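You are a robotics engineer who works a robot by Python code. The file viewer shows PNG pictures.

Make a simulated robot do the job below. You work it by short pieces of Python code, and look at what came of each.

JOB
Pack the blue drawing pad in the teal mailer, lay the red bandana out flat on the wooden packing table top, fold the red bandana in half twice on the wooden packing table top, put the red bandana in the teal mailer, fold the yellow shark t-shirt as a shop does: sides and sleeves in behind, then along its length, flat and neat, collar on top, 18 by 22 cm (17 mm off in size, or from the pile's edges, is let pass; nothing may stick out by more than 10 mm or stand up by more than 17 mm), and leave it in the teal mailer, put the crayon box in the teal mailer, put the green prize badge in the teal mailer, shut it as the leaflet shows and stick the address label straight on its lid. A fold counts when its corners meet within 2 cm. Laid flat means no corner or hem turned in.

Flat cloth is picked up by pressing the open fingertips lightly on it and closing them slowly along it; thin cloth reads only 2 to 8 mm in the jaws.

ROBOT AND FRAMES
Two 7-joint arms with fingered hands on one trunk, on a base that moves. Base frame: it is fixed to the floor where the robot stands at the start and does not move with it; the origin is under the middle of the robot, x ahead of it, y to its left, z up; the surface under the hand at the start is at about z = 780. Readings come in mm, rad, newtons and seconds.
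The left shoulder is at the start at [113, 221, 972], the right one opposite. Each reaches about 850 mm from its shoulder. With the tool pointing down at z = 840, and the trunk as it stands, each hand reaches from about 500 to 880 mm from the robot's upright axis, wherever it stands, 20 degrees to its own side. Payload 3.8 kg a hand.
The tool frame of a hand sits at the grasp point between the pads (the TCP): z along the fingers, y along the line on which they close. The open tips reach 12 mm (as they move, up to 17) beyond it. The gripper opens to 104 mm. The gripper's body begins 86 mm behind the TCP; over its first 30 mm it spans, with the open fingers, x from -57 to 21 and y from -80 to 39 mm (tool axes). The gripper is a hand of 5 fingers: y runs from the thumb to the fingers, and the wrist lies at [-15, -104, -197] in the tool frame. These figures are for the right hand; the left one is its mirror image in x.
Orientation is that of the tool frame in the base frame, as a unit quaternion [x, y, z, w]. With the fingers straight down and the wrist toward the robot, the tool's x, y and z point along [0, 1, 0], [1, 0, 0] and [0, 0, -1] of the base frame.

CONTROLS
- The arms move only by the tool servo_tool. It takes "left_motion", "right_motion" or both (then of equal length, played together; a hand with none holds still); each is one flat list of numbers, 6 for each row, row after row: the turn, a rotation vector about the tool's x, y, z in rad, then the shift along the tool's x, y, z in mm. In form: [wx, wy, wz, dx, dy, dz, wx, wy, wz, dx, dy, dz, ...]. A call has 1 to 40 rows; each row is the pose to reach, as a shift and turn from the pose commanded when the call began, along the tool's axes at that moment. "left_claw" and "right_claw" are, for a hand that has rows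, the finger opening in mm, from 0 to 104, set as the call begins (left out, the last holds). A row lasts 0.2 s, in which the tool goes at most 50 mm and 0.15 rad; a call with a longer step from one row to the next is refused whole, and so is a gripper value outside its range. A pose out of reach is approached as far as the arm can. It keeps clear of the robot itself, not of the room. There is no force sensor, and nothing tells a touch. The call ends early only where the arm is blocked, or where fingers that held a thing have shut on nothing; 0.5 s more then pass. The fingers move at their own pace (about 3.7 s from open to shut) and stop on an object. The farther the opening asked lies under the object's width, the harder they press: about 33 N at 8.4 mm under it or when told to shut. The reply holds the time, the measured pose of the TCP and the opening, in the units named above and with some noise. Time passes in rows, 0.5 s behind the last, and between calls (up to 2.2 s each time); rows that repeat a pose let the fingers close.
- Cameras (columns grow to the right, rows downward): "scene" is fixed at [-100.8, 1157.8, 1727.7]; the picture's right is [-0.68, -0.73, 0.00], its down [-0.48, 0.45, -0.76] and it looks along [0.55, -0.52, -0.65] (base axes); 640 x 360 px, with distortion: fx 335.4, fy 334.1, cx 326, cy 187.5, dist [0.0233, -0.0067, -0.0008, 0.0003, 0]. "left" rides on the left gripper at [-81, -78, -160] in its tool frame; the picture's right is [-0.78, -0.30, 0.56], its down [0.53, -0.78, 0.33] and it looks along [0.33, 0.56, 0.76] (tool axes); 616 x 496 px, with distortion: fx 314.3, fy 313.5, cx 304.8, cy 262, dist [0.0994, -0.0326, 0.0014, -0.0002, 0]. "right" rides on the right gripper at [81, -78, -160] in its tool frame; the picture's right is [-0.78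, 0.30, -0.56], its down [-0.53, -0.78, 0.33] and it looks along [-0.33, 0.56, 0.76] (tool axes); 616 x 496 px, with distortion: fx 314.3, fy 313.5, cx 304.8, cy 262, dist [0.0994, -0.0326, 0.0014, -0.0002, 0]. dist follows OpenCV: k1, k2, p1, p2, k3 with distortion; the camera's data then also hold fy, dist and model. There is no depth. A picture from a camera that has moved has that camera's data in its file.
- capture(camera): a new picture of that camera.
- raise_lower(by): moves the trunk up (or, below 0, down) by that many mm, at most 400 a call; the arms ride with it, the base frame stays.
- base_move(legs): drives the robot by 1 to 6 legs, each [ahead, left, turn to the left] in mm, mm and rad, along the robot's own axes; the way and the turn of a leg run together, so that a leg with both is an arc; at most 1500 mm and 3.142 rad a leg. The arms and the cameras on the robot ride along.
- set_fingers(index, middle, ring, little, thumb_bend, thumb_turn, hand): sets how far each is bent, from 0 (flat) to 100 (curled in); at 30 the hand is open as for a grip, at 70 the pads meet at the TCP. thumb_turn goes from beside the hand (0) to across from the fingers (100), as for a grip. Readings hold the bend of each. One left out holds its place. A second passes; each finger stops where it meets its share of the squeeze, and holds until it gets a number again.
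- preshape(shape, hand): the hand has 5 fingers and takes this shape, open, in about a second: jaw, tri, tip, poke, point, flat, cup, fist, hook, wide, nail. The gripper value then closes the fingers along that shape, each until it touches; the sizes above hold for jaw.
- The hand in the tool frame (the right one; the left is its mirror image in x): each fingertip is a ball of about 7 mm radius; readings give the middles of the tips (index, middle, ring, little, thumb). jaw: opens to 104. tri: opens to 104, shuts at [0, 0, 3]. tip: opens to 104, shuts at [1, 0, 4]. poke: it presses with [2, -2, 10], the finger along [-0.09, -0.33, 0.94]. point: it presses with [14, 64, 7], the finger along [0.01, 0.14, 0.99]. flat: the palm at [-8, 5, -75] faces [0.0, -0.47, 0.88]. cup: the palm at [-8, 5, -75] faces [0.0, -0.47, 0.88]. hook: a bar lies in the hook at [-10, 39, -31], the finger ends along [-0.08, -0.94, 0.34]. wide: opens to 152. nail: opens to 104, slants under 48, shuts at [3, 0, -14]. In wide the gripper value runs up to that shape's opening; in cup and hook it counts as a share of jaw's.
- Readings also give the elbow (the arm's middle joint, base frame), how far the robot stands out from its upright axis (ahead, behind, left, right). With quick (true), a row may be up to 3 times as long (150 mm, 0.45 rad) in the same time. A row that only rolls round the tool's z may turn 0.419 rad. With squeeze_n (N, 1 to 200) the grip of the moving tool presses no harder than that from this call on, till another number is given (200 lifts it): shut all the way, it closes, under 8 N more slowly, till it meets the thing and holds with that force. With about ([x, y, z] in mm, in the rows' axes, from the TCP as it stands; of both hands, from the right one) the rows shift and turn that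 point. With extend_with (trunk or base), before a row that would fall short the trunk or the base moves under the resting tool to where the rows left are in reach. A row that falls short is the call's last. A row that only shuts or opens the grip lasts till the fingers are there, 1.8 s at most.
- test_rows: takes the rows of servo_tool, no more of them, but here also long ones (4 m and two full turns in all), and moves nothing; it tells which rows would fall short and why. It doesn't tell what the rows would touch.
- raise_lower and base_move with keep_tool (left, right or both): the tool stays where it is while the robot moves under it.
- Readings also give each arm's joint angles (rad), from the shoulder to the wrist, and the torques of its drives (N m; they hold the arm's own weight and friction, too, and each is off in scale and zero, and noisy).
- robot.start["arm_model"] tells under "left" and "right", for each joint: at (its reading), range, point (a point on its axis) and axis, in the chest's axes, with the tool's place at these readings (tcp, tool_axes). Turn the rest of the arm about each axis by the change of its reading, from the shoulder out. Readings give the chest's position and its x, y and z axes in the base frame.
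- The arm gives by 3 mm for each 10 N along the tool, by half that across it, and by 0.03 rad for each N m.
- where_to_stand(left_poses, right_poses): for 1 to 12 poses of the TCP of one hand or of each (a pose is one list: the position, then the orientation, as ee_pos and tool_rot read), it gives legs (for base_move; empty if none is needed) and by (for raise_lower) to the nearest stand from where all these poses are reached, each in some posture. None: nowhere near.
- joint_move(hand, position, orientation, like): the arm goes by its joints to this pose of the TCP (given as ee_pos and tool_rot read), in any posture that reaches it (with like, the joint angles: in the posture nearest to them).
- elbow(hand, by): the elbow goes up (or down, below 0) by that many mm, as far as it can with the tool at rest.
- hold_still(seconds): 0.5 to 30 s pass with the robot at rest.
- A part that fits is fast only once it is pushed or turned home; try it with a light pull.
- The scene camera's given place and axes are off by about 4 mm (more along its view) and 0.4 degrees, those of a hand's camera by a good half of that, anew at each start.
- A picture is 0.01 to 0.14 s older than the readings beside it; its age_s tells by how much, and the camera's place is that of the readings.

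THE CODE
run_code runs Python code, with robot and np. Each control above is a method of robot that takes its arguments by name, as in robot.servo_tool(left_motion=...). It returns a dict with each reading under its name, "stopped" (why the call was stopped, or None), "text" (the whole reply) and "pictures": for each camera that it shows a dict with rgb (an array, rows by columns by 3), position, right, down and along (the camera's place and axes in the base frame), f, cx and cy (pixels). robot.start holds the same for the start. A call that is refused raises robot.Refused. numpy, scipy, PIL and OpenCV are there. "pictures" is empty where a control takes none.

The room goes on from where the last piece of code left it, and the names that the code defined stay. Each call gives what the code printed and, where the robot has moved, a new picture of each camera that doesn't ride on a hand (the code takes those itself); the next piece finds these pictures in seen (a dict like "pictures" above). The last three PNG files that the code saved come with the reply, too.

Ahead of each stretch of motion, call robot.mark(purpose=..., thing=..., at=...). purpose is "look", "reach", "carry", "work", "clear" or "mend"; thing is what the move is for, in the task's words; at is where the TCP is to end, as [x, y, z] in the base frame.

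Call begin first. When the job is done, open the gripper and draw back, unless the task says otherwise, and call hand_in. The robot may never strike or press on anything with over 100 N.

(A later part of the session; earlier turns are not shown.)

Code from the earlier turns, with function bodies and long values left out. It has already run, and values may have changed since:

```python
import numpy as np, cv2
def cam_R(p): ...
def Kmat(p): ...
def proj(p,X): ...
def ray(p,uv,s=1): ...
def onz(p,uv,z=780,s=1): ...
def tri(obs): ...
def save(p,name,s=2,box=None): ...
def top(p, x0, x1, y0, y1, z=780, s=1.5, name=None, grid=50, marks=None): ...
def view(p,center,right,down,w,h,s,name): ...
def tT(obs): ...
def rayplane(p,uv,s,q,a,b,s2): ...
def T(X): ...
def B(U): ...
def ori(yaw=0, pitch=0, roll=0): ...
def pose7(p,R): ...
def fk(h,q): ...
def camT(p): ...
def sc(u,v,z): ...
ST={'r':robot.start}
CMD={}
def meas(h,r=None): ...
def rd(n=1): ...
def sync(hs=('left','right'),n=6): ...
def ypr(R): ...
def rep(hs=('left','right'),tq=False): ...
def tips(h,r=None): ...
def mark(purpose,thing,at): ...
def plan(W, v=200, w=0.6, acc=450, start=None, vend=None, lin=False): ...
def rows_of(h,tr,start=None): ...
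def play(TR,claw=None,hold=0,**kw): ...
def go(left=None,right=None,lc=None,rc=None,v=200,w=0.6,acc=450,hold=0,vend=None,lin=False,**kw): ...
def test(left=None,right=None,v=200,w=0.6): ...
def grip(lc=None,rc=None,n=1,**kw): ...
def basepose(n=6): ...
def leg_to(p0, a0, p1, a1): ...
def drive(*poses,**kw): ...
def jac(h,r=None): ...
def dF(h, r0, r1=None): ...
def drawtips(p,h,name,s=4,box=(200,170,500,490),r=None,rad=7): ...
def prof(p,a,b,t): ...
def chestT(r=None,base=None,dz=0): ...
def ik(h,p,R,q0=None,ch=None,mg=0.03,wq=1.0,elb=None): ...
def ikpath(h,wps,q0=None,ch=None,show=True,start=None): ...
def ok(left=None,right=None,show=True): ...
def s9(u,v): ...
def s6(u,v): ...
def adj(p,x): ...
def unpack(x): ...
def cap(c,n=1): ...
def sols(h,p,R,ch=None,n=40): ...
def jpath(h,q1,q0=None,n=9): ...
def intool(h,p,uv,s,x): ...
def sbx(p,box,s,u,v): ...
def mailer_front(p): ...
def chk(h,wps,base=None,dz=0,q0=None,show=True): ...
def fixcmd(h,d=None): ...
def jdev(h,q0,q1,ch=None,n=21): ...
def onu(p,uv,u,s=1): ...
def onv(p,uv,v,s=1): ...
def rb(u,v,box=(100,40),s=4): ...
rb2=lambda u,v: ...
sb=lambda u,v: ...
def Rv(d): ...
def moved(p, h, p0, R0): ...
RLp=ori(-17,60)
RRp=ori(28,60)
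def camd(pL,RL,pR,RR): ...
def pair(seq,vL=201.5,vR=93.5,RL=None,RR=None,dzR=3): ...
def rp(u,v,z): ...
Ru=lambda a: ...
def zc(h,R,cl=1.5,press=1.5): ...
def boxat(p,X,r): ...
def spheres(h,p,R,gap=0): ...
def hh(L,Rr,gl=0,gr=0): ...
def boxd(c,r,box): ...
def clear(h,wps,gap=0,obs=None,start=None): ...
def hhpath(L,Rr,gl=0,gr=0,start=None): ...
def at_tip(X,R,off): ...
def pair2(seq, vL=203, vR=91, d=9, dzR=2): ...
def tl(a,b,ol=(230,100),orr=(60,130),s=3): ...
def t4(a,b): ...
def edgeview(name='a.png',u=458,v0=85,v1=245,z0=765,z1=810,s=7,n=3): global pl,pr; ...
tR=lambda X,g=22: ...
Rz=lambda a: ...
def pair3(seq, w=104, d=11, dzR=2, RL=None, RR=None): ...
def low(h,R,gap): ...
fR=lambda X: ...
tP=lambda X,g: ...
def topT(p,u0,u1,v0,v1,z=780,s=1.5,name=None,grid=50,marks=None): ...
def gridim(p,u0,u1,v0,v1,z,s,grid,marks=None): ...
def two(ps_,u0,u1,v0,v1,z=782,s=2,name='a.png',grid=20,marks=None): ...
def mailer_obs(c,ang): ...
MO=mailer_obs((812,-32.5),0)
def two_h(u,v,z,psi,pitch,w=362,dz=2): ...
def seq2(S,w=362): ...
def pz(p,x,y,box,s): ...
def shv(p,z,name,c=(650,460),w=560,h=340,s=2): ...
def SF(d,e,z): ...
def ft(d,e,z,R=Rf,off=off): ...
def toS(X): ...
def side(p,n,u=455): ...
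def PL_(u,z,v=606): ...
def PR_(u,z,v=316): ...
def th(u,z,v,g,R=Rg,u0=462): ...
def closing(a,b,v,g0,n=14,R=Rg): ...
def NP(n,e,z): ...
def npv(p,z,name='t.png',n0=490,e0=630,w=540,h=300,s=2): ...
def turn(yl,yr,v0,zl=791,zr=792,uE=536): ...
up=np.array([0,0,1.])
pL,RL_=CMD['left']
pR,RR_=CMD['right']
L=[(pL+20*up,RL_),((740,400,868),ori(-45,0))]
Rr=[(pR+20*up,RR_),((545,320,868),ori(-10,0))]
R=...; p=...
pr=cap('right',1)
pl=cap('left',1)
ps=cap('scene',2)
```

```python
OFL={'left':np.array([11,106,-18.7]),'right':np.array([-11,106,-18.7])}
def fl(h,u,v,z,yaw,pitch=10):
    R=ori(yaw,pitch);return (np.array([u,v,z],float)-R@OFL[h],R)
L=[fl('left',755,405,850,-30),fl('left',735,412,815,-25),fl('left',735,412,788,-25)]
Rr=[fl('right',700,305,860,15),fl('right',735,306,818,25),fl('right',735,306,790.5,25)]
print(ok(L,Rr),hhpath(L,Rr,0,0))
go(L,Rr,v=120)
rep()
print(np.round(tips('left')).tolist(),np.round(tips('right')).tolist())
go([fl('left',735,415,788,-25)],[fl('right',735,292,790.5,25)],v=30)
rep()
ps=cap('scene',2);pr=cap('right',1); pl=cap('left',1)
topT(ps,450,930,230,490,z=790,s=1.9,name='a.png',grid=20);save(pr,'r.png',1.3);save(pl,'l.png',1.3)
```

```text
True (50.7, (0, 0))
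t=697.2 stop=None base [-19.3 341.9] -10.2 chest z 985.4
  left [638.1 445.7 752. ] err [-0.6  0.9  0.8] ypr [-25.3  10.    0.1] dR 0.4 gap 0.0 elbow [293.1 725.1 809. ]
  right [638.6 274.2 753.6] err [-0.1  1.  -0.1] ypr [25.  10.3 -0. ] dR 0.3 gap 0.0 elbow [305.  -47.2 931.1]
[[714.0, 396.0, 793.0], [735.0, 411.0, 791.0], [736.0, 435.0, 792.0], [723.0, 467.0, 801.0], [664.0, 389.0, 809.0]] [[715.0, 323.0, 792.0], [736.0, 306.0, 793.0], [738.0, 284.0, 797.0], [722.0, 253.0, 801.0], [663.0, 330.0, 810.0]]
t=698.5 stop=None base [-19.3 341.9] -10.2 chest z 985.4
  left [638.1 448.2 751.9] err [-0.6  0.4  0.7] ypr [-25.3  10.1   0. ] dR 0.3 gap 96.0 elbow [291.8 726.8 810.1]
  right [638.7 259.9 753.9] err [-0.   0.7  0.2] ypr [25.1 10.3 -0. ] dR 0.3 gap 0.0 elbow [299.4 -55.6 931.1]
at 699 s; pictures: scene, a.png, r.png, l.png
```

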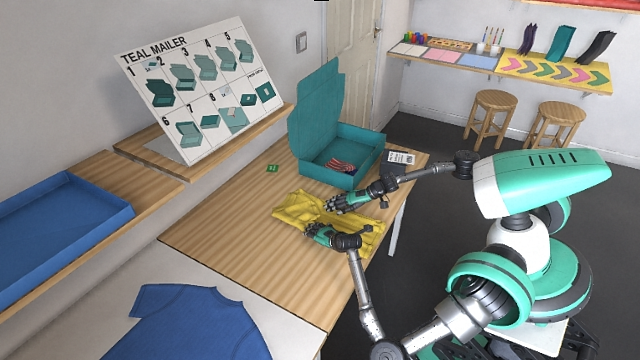

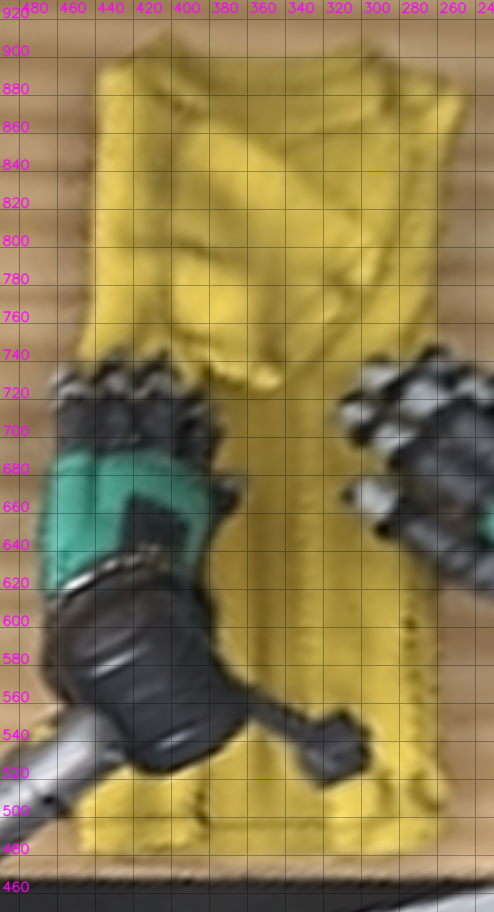

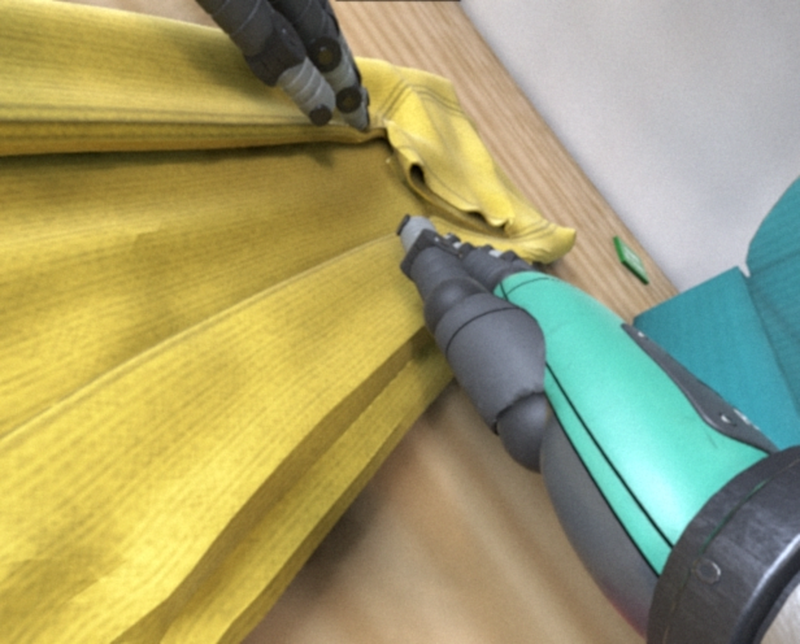

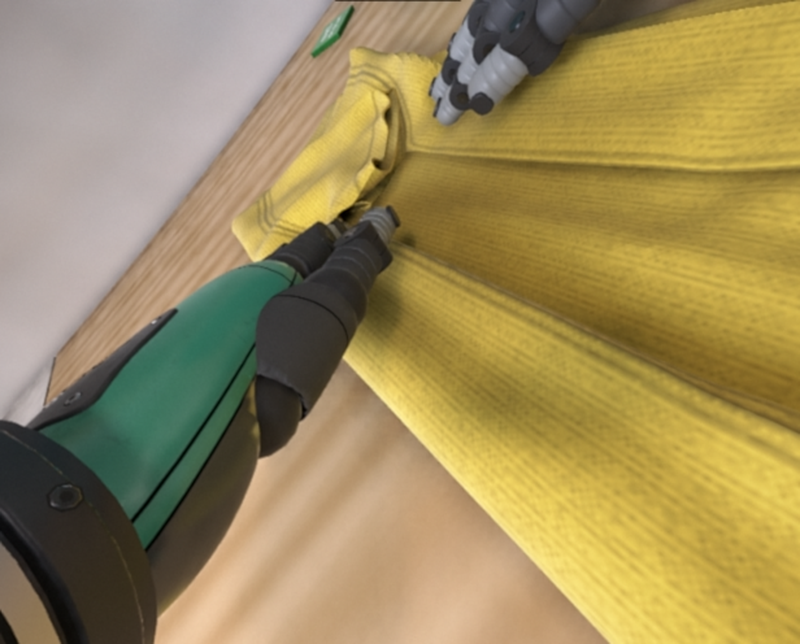

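```python
Rr=[fl('right',738,292,815,25),fl('right',810,315,835,22),fl('right',866,340,815,20),fl('right',868,342,790.5,20)]
R2=[fl('right',880,340,790.5,20)]
print(ok(right=Rr+R2),hhpath([CMD['left']]*4,Rr,0,0))
mark('mend','yellow shark t-shirt',R2[-1][0])
go(right=Rr,v=130)
go(right=R2,v=30)
rep()
print(np.round(tips('right')).tolist())
mark('clear','yellow shark t-shirt',(600,300,850))
go([fl('left',735,417,820,-25),fl('left',690,430,880,-22)],[fl('right',880,340,822,20),fl('right',760,300,885,22)],v=150)
ps=cap('scene',3);pr=cap('right',1); pl=cap('left',1)
two([ps,pl,pr],450,940,230,490,z=790,s=1.9,name='a.png',grid=20);save(pr,'r.png',1.3);save(pl,'l.png',1.3)
```

```text
True (50.2, (3, 0))
t=702.9 stop=None base [-19.3 341.9] -10.2 chest z 984.7
  left [638.  448.1 752. ] err [-0.6  0.4  0.8] ypr [-25.3  10.1   0.2] dR 0.3 gap 0.0 elbow [292.5 726.4 809.2]
  right [781.2 317.3 753.1] err [-0.   1.6 -0.6] ypr [20.1 10.1 -0. ] dR 0.2 gap 0.0 elbow [343.2 158.  945.9]
[[863.0, 360.0, 796.0], [879.0, 341.0, 789.0], [881.0, 318.0, 797.0], [865.0, 289.0, 803.0], [811.0, 371.0, 809.0]]
at 705 s; pictures: scene, a.png, r.png, l.png
```

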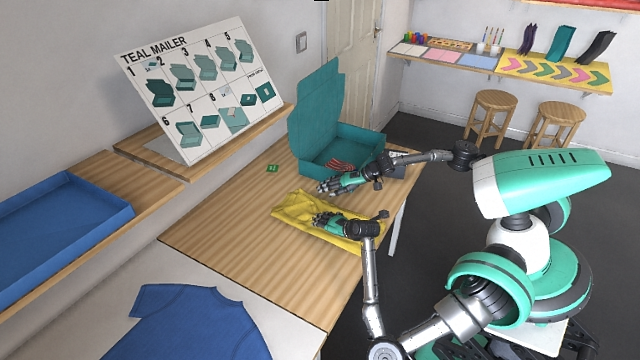

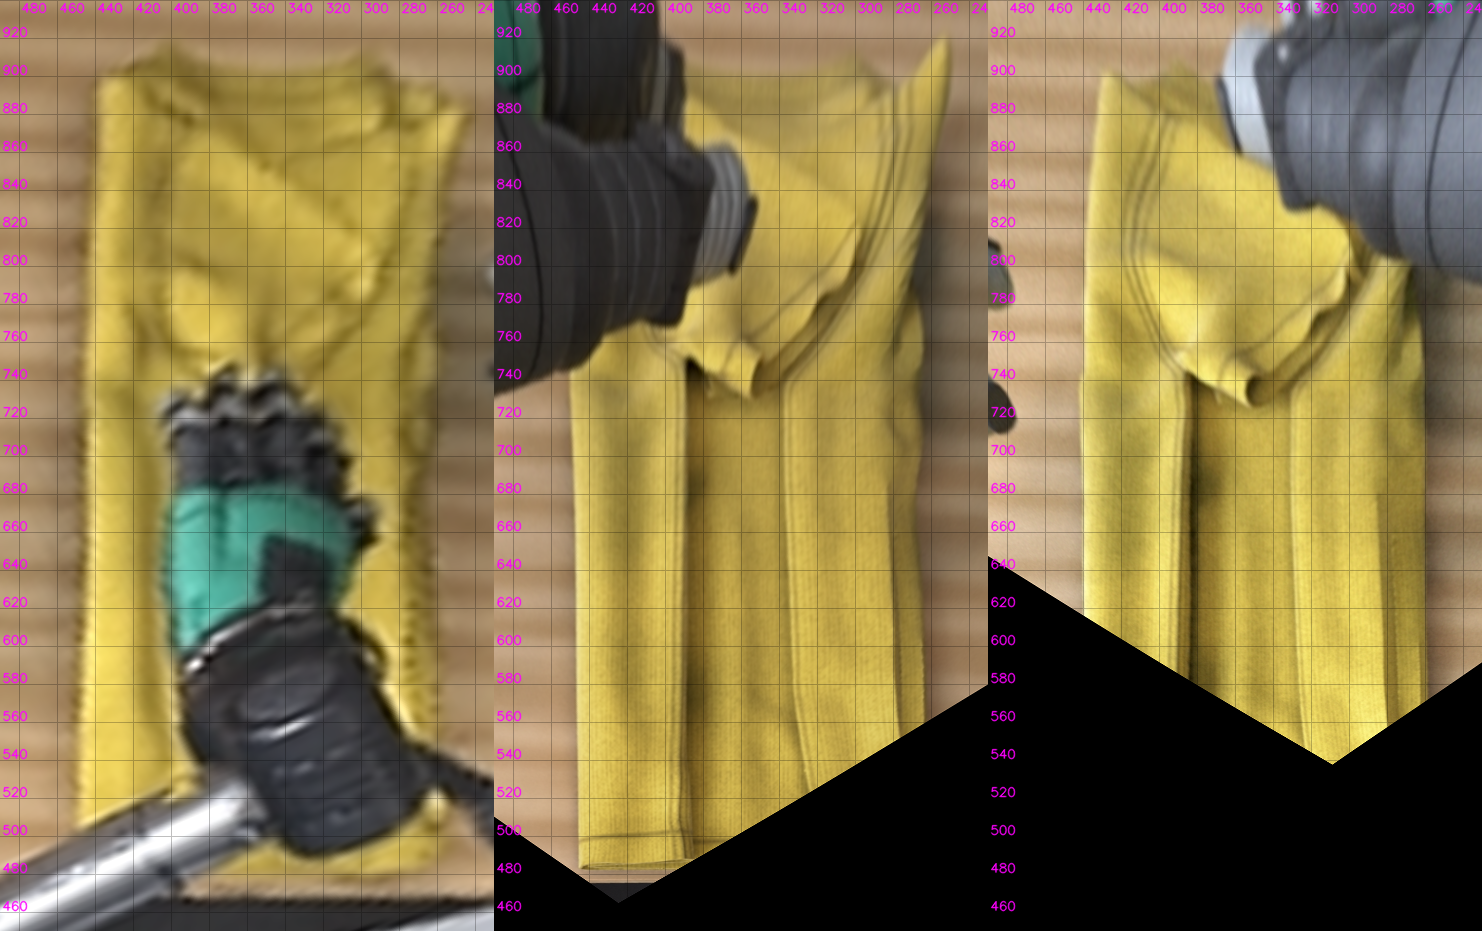

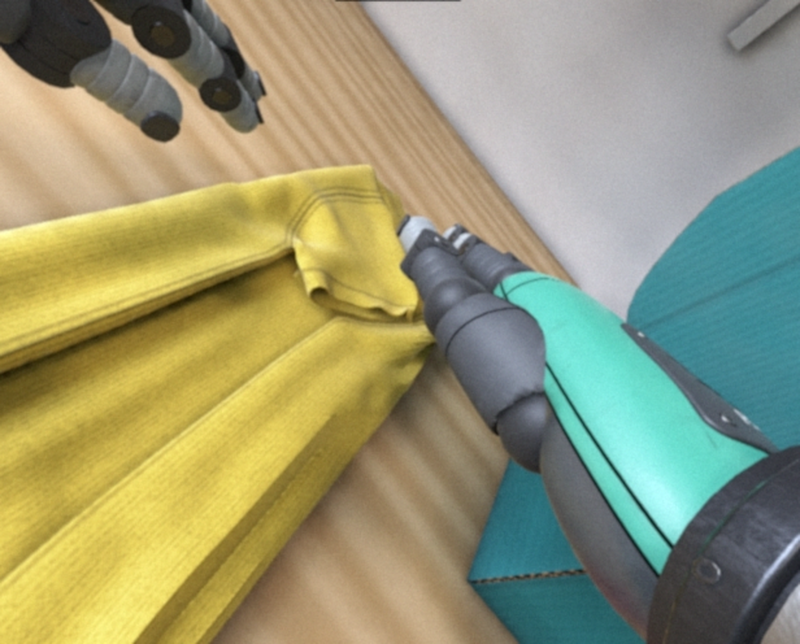

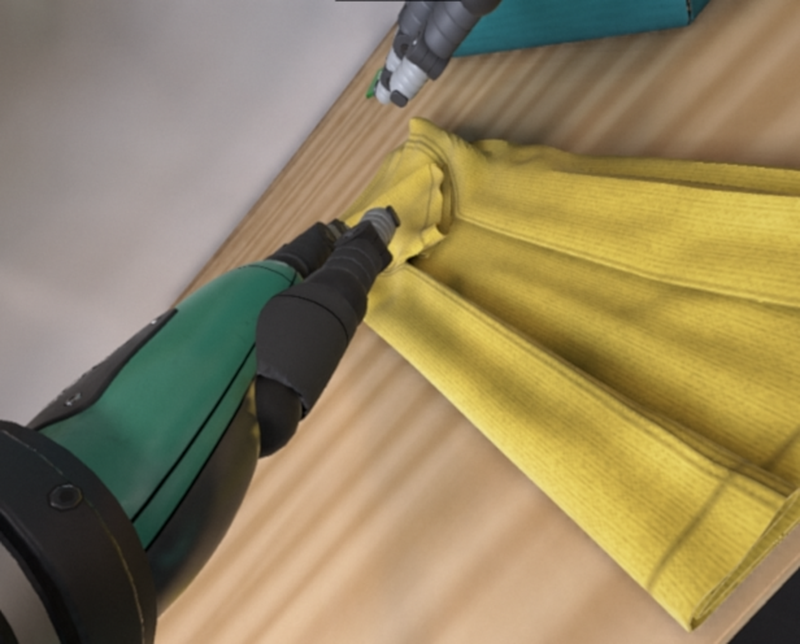

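```python
def th(u,v,z,g,R): return (np.array([u,v,z],float)-R@np.array([0,-(8+g/2),2.7]),R)
def fg(h,u,v,z,g,R): return (np.array([u,v,z],float)-R@np.array([0,(7+g/2),3.5]),R)
vL,vR=411,299
Lw=[th(420,vL,745,70,RLp),th(474,vL,735,70,RLp),th(438,vL,714,70,RLp),th(461,vL,778,0,RLp)]
Rw=[th(420,vR,745,70,RRp),th(474,vR,735,70,RRp),th(438,vR,714,70,RRp),th(461,vR,778,0,RRp)]
L2,R2=pair3([(520,355,860,10,0,0),(600,355,950,35,0,0)],w=112,d=0)
for b in [(-75,355,0),(-90,355,0),(-110,355,0),(-130,355,0)]:
    print(b,chk('left',Lw+L2,base=b,show=False)[1],chk('right',Rw+R2,base=b,show=False)[1])
L3,R3=pair3([(745,355,950,45,0,0),(800,355,880,70,0,0),(835,355,818,80,0,0)],w=112,d=0)
for b in [(55,355,0),(75,355,0),(95,355,0),(115,355,0)]:
    print(b,chk('left',L3,base=b,show=False)[1],chk('right',R3,base=b,show=False)[1])
print(hhpath(Lw+L2+L3,Rw+R2+R3,70,70,start={'left':Lw[0],'right':Rw[0]}))
```

```text
(-75, 355, 0) 0.0 0.0
(-90, 355, 0) 0.0 0.0
(-110, 355, 0) 0.0 0.0
(-130, 355, 0) 0.0 0.0
(55, 355, 0) 16.9 14.9
(75, 355, 0) 1.1 0.1
(95, 355, 0) 0.0 0.0
(115, 355, 0) 0.0 0.0
(31.7, (0, 0))
at 705 s; pictures: none, as the robot has not moved
```

```python
mark('reach','yellow shark t-shirt',Lw[1][0])
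drive((-78,355,0))
for h in ('left','right'):
    ST['r']=robot.preshape(shape='jaw',hand=h)
rep()
L=[((470,500,865),ori(-15,35)),th(415,vL+12,790,70,RLp),th(425,vL,745,70,RLp)]
Rr=[((500,320,870),ori(28,35)),th(415,vR-8,790,70,RRp),th(425,vR,745,70,RRp)]
print(ok(L,Rr),hhpath(L,Rr,90,90))
for h,W in (('left',L),('right',Rr)):
    print(clear(h,W,gap=100,obs={'table':((828,230,770),(356,502,32),0)}))
```

```text
t=708.6 stop=None base [-79.1 348.4] 0.1 chest z 985.1
  left [503.9 576.6 843.5] err [-0.2 -0.   0.4] ypr [-11.9  10.    0.1] dR 0.1 gap 103.7 elbow [168.1 803.  837.9]
  right [605.7 407.  847.3] err [-0.4  0.1  0.4] ypr [32.2  9.9  0.1] dR 0.0 gap 97.9 elbow [319.5  47.1 983. ]
11 rows: left hand would fall short: row 5, 6, 7, 8, 9, 10, 11 (row 5: joint 4 at its end (1 is at the shoulder); short by 11.0 mm and 0.052 rad; another posture of the arm reaches the last pose; with extend_with the robot looks for a place from which the rows are in reach)
right hand would fall short: row 8, 9 (row 8: joint 4 at its end (1 is at the shoulder); short by 23.0 mm and 0.122 rad; another posture of the arm reaches the last pose; with extend_with the robot looks for a place from which the rows are in reach)
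left 
False (31.7, (0, 0))
{'table': (21, 12)}
{'table': (21, 16)}
at 709 s; pictures: scene
```

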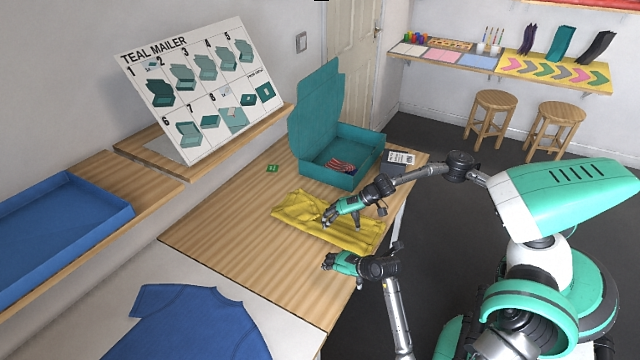

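```python
L=[((488,520,838),ori(-15,28)),th(447,450,780,74,ori(-17,50)),th(447,vL+4,750,70,RLp),th(455,vL,738,70,RLp)]
Rr=[((530,335,856),ori(29,28)),th(452,vR,800,74,ori(28,48)),th(448,vR,760,70,RRp),th(455,vR,738,70,RRp)]
print(ok(L,Rr),hhpath(L,Rr,80,80))
for h,W in (('left',L),('right',Rr)):
    print(clear(h,W,gap=80,obs={'table':((828,230,767),(356,502,13),0),'shirt':((700,355,790),(218,92,12),0)}))
```

```text
True (31.7, (0, 0))
{'table': (19, 9), 'shirt': (6, 12)}
{'table': (17, 9), 'shirt': (6, 12)}
at 709 s; pictures: scene
```

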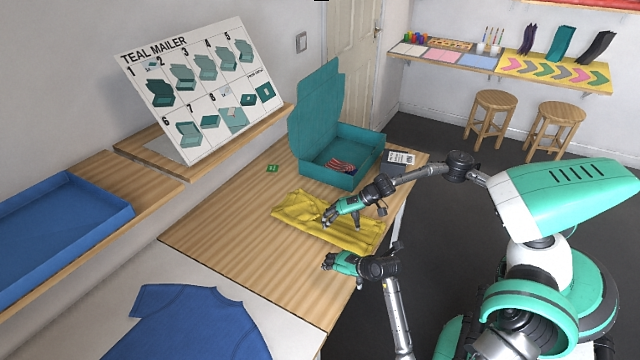

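```python
go(L,Rr,lc=70,rc=70,v=140,w=0.55)
rep()
ps=cap('scene',3);pr=cap('right',1); pl=cap('left',1)
topT(ps,430,940,230,490,z=786,s=1.9,name='a.png',grid=20);save(pr,'r.png',2.5,(50,120,450,440));save(pl,'l.png',2.5,(170,120,570,440))
print(np.round(tips('left')).tolist(),np.round(tips('right')).tolist())
```

```text
t=712.6 stop=None base [-79.1 348.4] 0.1 chest z 984.8
  left [472.8 405.1 776.3] err [-0.6 -0.3 -0.3] ypr [-17.2  59.9  -0.1] dR 0.3 gap 69.3 elbow [  8.2 673.5 695.1]
  right [471.7 308.2 776.8] err [-0.2  0.2  0.2] ypr [27.9 60.  -0.1] dR 0.2 gap 71.4 elbow [ 161.9 -108.2  857. ]
[[495.0, 392.0, 811.0], [500.0, 408.0, 811.0], [502.0, 426.0, 813.0], [496.0, 443.0, 821.0], [454.0, 412.0, 738.0]] [[491.0, 325.0, 811.0], [498.0, 310.0, 812.0], [503.0, 293.0, 813.0], [501.0, 276.0, 819.0], [456.0, 299.0, 739.0]]
at 713 s; pictures: scene, a.png, r.png, l.png
```

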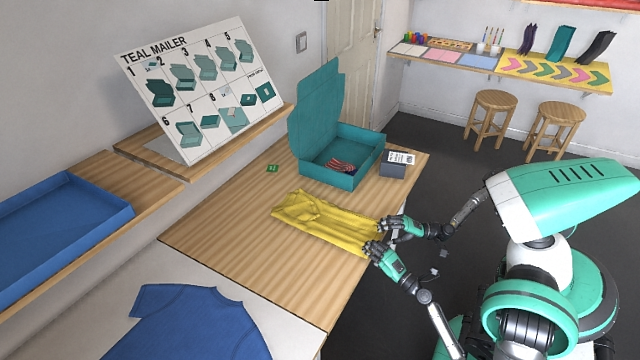

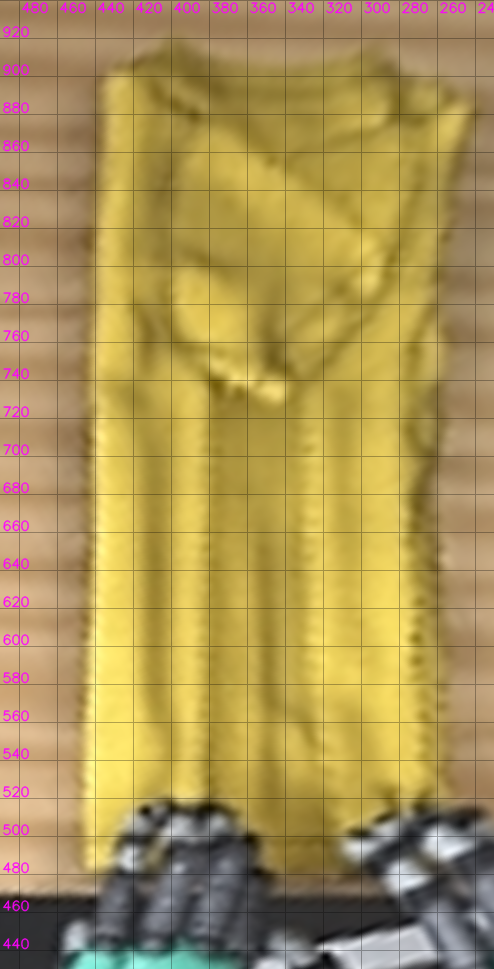

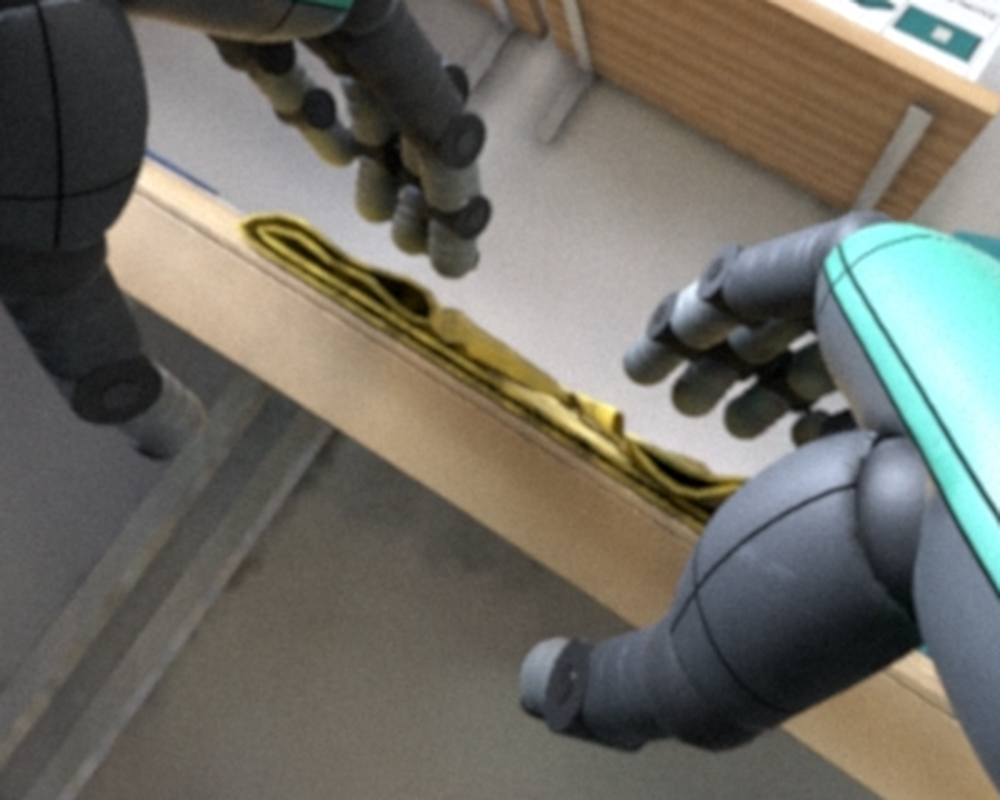

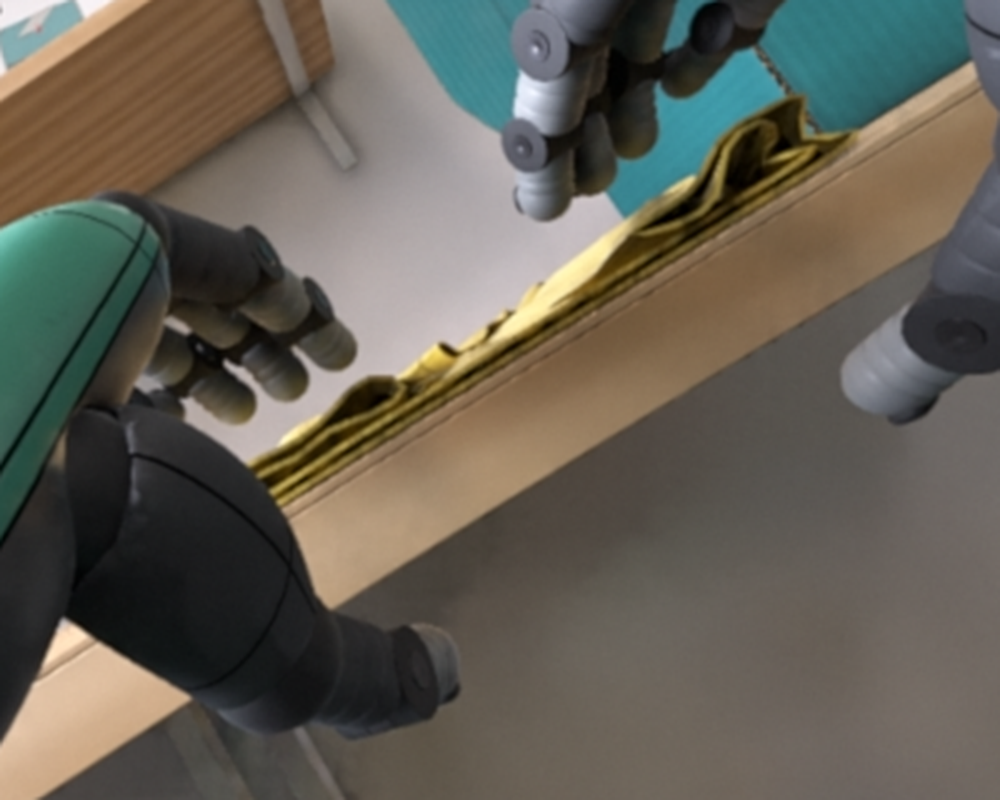

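```python
pL=CMD['left'][0].copy();pR=CMD['right'][0].copy()
dl=lambda du,dz:(pL+[du,0,dz],RLp);dr=lambda du,dz:(pR+[du,0,dz],RRp)
mark('work','yellow shark t-shirt',dl(-20,-23)[0])
go([dl(14,-5),dl(16,-23)],[dr(15,-5),dr(17,-20.5)],v=70);rep()
go([dl(-20,-23)],[dr(-19,-20.5)],v=55);rep()
L=[dl(-17,-6),th(458,vL,748,70,RLp),th(462,vL,764,70,RLp)];Rr=[dr(-16,-5),th(458,vR,750,70,RRp),th(462,vR,767,70,RRp)]
go(L,Rr,v=70);rep()
ps=cap('scene',2);pr=cap('right',1); pl=cap('left',1)
topT(ps,420,900,230,490,z=786,s=1.9,name='a.png',grid=20);save(pr,'r.png',2.5,(50,150,450,470));save(pl,'l.png',2.5,(170,150,570,470))
print(np.round(tips('left')).tolist(),np.round(tips('right')).tolist())
```

```text
t=713.9 stop=None base [-79.1 348.4] 0.1 chest z 984.8
  left [488.8 405.5 755.7] err [-0.5  0.1  2.1] ypr [-17.3  60.3  -0.1] dR 0.4 gap 70.3 elbow [  8.5 657.5 690. ]
  right [487.8 308.1 756.7] err [-1.2  0.1  0.6] ypr [27.8 60.1 -0.1] dR 0.2 gap 71.4 elbow [ 167.3 -100.7  846. ]
t=715.2 stop=None base [-79.1 348.4] 0.1 chest z 985.1
  left [452.6 405.4 756.3] err [-0.7 -0.   2.7] ypr [-17.3  60.3  -0.2] dR 0.5 gap 70.1 elbow [-32.1 652.7 696.9]
  right [452.4 308.2 757.2] err [-0.5  0.2  1.1] ypr [27.7 60.  -0.2] dR 0.4 gap 71.4 elbow [ 154.6 -108.1  849.9]
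t=717.2 stop=None base [-79.1 348.4] 0.1 chest z 985.1
  left [480.1 405.7 802.5] err [-0.2  0.3 -0.1] ypr [-17.2  59.9  -0.1] dR 0.3 gap 68.9 elbow [ 35.2 685.8 698.9]
  right [478.2 307.7 806.7] err [-0.7 -0.3  1.1] ypr [27.8 60.   0. ] dR 0.2 gap 71.4 elbow [ 165.1 -110.6  867. ]
[[502.0, 393.0, 837.0], [506.0, 409.0, 836.0], [509.0, 426.0, 839.0], [504.0, 444.0, 847.0], [462.0, 412.0, 764.0]] [[498.0, 325.0, 841.0], [505.0, 309.0, 841.0], [510.0, 292.0, 843.0], [507.0, 276.0, 849.0], [462.0, 299.0, 769.0]]
at 717 s; pictures: scene, a.png, r.png, l.png
```

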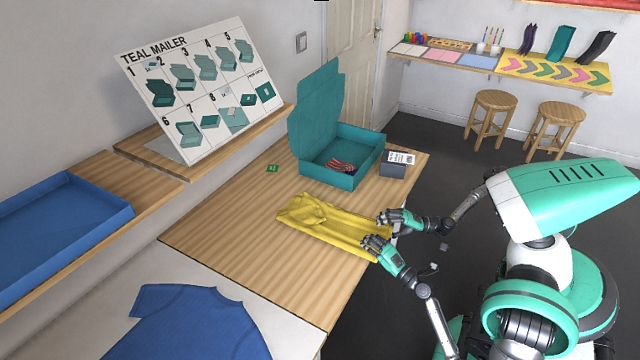

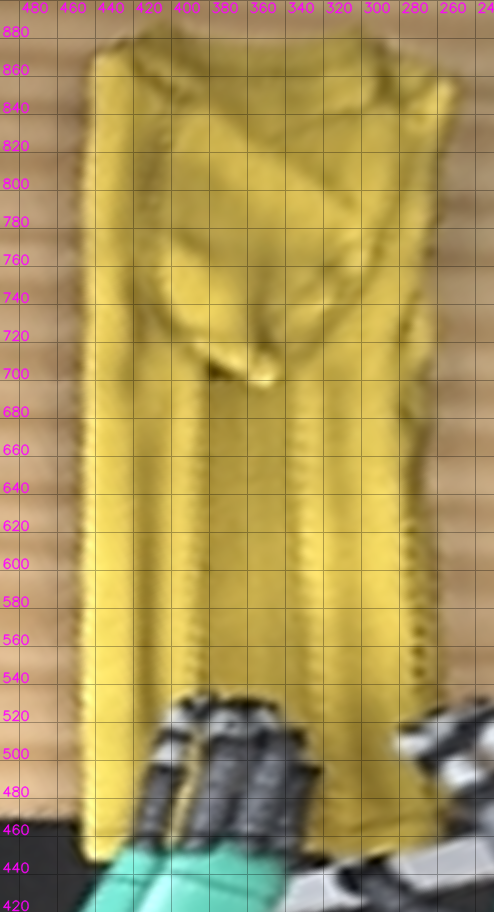

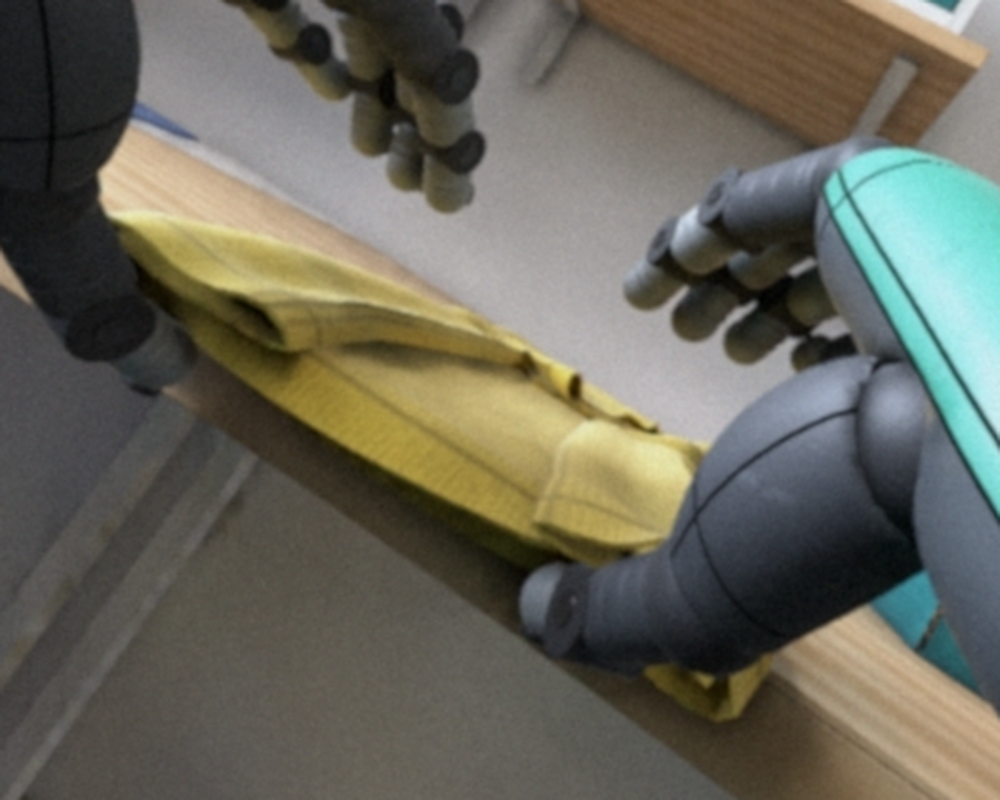

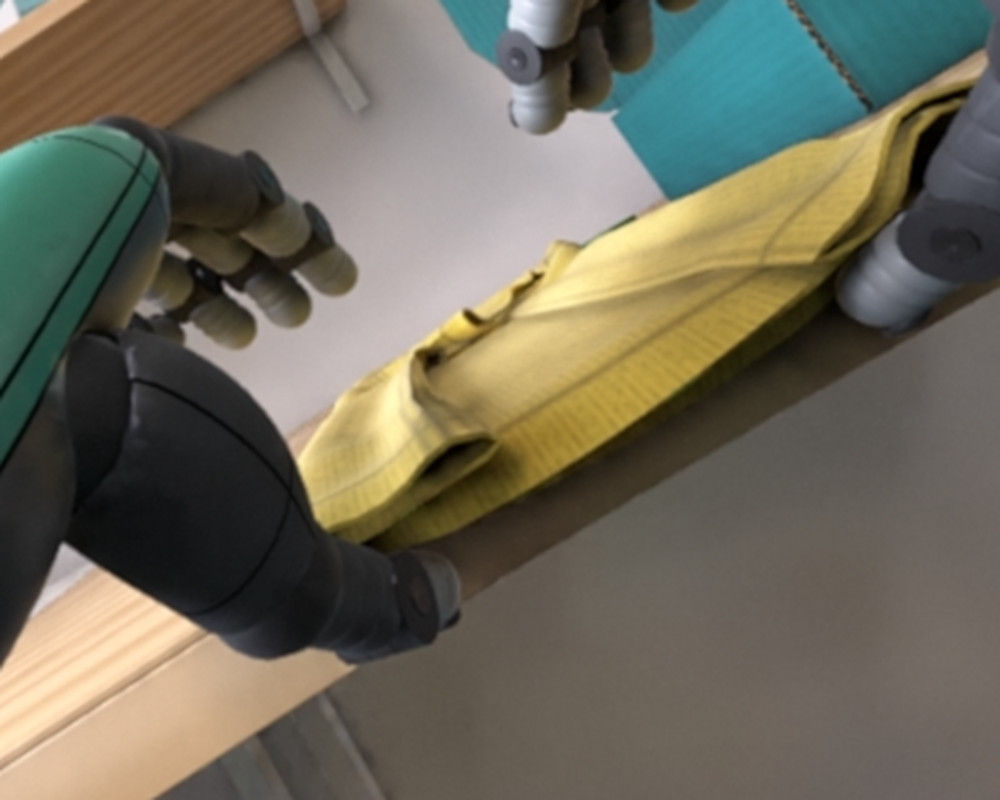

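```python
def closing(a,b,v,g0,R,n=14):
    out=[]
    for i in range(1,n+1):
        s=min(1,i/5);g=max(0,g0*(1-i/(n-1)))
        out.append(th(a[0]+(b[0]-a[0])*s,v,a[1]+(b[1]-a[1])*s,g,R))
    return out
play({'left':closing((462,764),(461.5,779),vL,70,RLp),'right':closing((462,767),(461.5,782),vR,70,RRp)},claw={'left':0,'right':0},hold=2,squeeze_n=22)
rep()
ps=cap('scene',2);pr=cap('right',1); pl=cap('left',1)
topT(ps,420,900,230,490,z=786,s=1.9,name='a.png',grid=20);save(pr,'r.png',2.5,(50,150,450,470));save(pl,'l.png',2.5,(170,150,570,470))
print(np.round(tips('left')).tolist(),np.round(tips('right')).tolist())
```

```text
t=720.5 stop=None base [-79.1 348.4] 0.1 chest z 985.2
  left [462.4 411.  790.7] err [-0.7  0.4  3.4] ypr [-17.2  60.3   0.1] dR 0.3 gap 0.0 elbow [  4.4 681.8 699.9]
  right [462.3 299.8 791.2] err [-0.6  0.   0.9] ypr [27.8 60.1 -0.1] dR 0.2 gap 0.0 elbow [ 151.6 -116.6  865. ]
[[467.0, 403.0, 792.0], [470.0, 415.0, 792.0], [472.0, 437.0, 792.0], [466.0, 455.0, 799.0], [461.0, 411.0, 779.0]] [[464.0, 306.0, 792.0], [474.0, 292.0, 792.0], [477.0, 275.0, 792.0], [491.0, 267.0, 833.0], [460.0, 299.0, 779.0]]
at 722 s; pictures: scene, a.png, r.png, l.png
```

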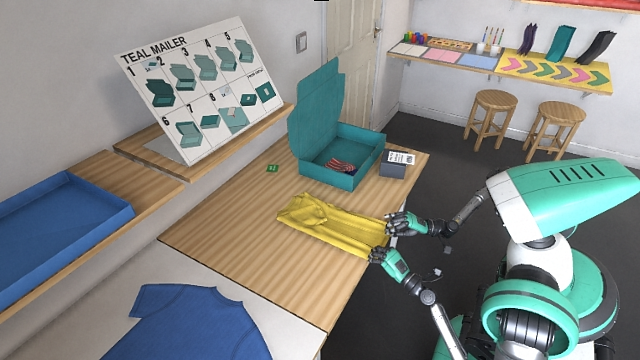

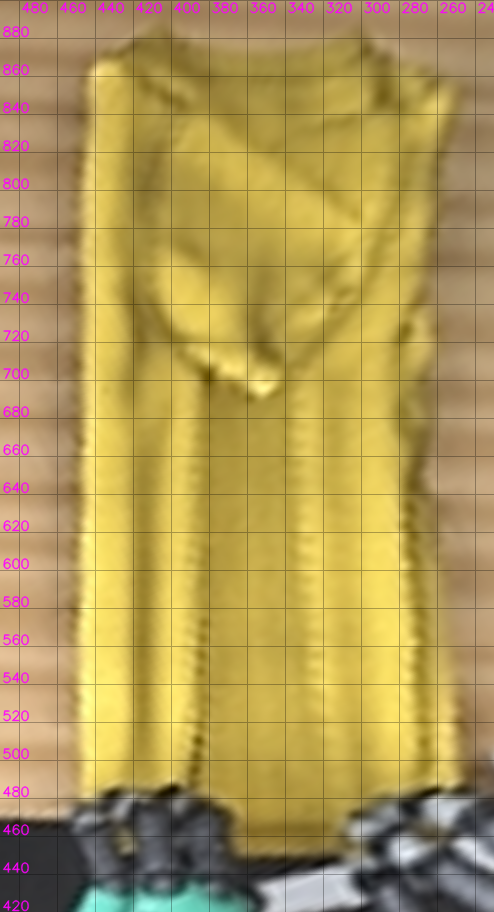

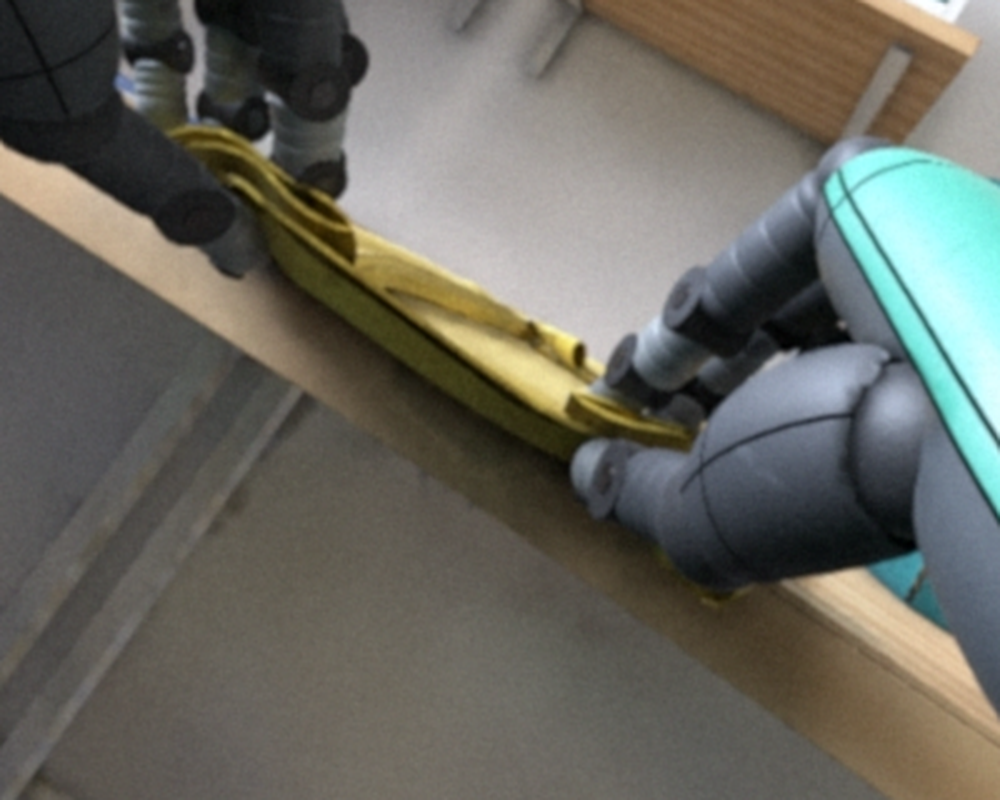

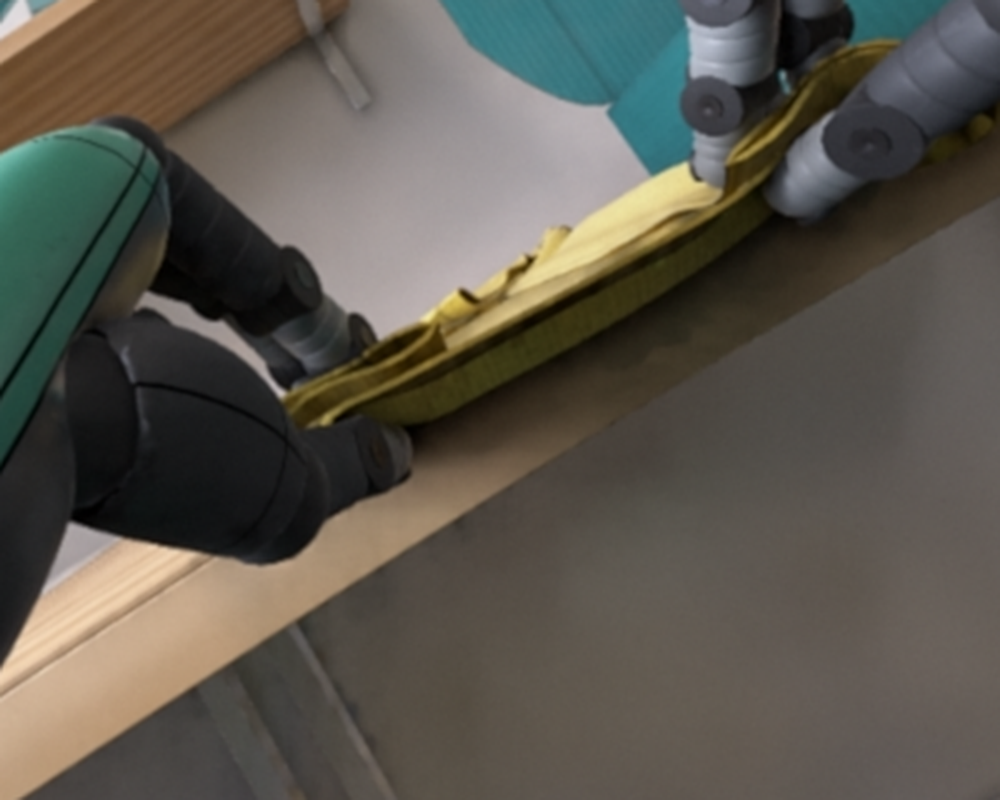

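```python
def pr3(S,w=112): return pair3([(u,v,z,a,0,y) for u,v,z,a,y in S],w=w,d=0,dzR=2.5)
L,Rr=pr3([(470,355,820,3,0),(510,355,885,15,0),(575,355,945,30,0),(650,355,970,44,0)])
print(ok(L,Rr),hhpath(L,Rr))
mark('work','yellow shark t-shirt',(835,411,825))
go(L,Rr,v=130,acc=350);rep()
ps=cap('scene',2);topT(ps,480,920,230,490,z=786,s=1.9,name='a.png',grid=20);save(cap('right',1),'r.png',1.2);save(ps,'s.png',5,(260,140,440,280))
```

```text
True (45.7, (0, 0))
t=725.3 stop=None base [-79.1 348.4] 0.1 chest z 984.9
  left [649.3 411.5 970.4] err [-0.7  0.5  0.4] ypr [-12.6  17.2 -11.6] dR 0.3 gap 0.0 elbow [315.6 627.8 889.9]
  right [649.5 299.1 972.9] err [-0.5  0.1  0.4] ypr [20.9 19.3 19.1] dR 0.3 gap 0.0 elbow [ 282.5  -26.  1012.1]
at 727 s; pictures: scene, a.png, r.png, s.png
```

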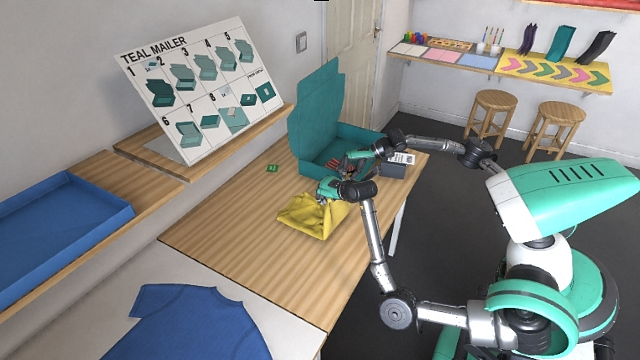

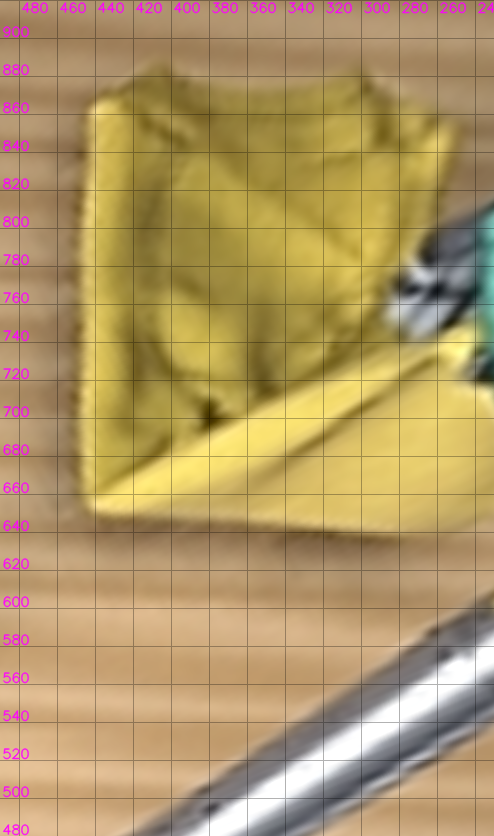

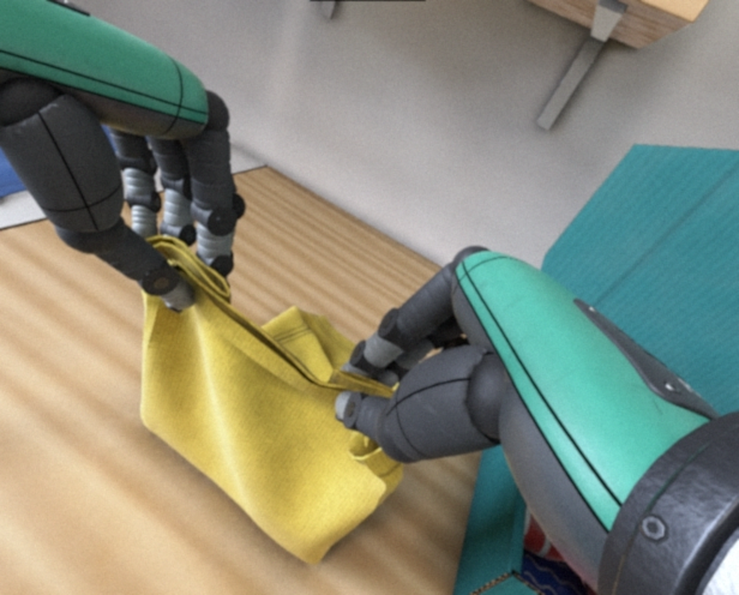

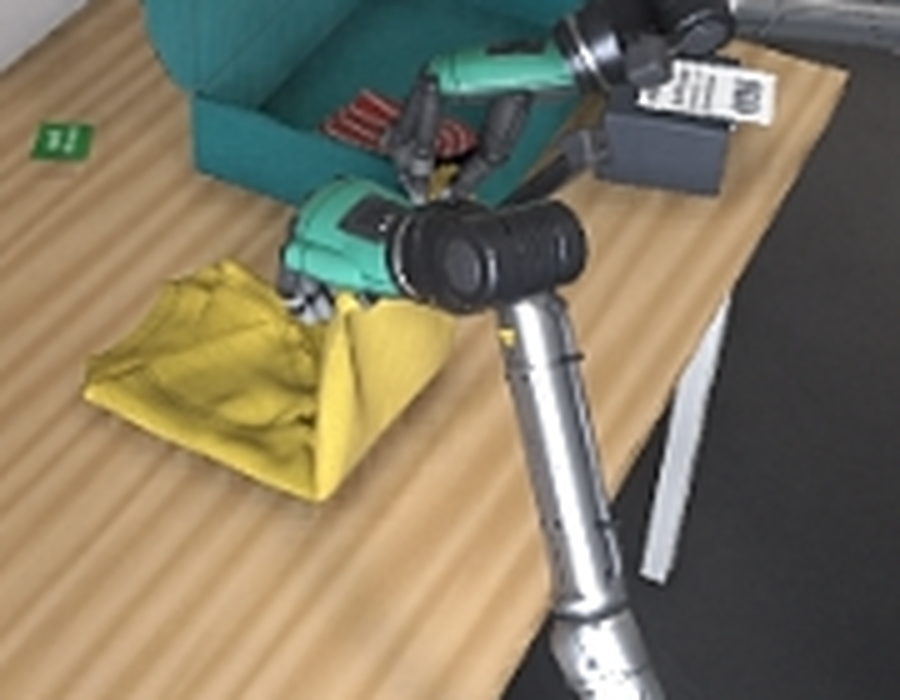

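```python
MO['flapL']=((942,192,980),(3,38,113),0);MO['flapR']=((942,-257,980),(3,38,113),0)
drive((98,352,0),keep_tool='both');rep()
L,Rr=pr3([(735,355,958,58,0),(795,355,915,70,0),(826,355,858,78,0),(833,355,835,80,0)])
print(ok(L,Rr),hhpath(L,Rr),clear('right',Rr,obs=MO))
if ok(L,Rr,show=False):
    go(L,Rr,v=110,acc=350);rep()
    ps=cap('scene',3);pr=cap('right',1); pl=cap('left',1)
    two([ps,pl,pr],620,920,230,490,z=795,s=1.9,name='a.png',grid=20);save(pr,'r.png',1.4);save(pl,'l.png',1.4)
```

```text
!! clock: 737.5
left_ee_pos: [494.3, 588.5, 970.5]
left_tool_rot: [0.65, 0.737, 0.043, 0.176]
left_finger_gap: 0.0
left_shape: jaw
left_bend: [69.0, 70.0, 71.0, 72.0, 69.0, 100.0]
left_fingertips: [[-6.2, 4.5, 5.5], [6.5, 3.9, 5.0], [28.5, -0.3, 1.5], [43.2, 2.6, -13.0], [-0.4, -11.3, 4.2]]
left_joint angles: [1.381, 0.321, -0.445, 2.157, 0.611, -1.871, 0.754]
left_joint torques: [13.6, -0.93, 3.78, 
t=737.5 stop=stopped in leg 1: the robot was blocked (the scanner: something stands in an arm's way); the commanded pose is now the measured one base [ 89.3 360. ] 0.1 chest z 984.5
  left [649.8 410.4 970.5] err [0. 0. 0.] ypr [-12.3  17.4 -11.8] dR 0.0 gap 0.0 elbow [456.4 657.4 842.1]
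  right [650.5 298.  973.6] err [0. 0. 0.] ypr [20.8 19.5 19.2] dR 0.0 gap 0.0 elbow [ 377.   -98.2 1009.1]
True (46.3, (0, 0)) {'front': (140, 24), 'back': (68, 4), 'wl': (59, 4), 'wr': (374, 2), 'flapL': (25, 27), 'flapR': (376, 2)}
t=742.7 stop=None base [ 89.3 360. ] 0.1 chest z 985.3
  left [833.1 410.9 835.4] err [ 0.1 -0.1  0.4] ypr [ -3.2 -19.5 -16.7] dR 0.1 gap 0.0 elbow [498.  573.5 955.9]
  right [833.  298.6 836.8] err [ 0.  -0.4 -0.7] ypr [  5.6 -18.4  27.4] dR 0.3 gap 0.0 elbow [493.8  90.1 982.2]
at 744 s; pictures: scene, a.png, r.png, l.png
```

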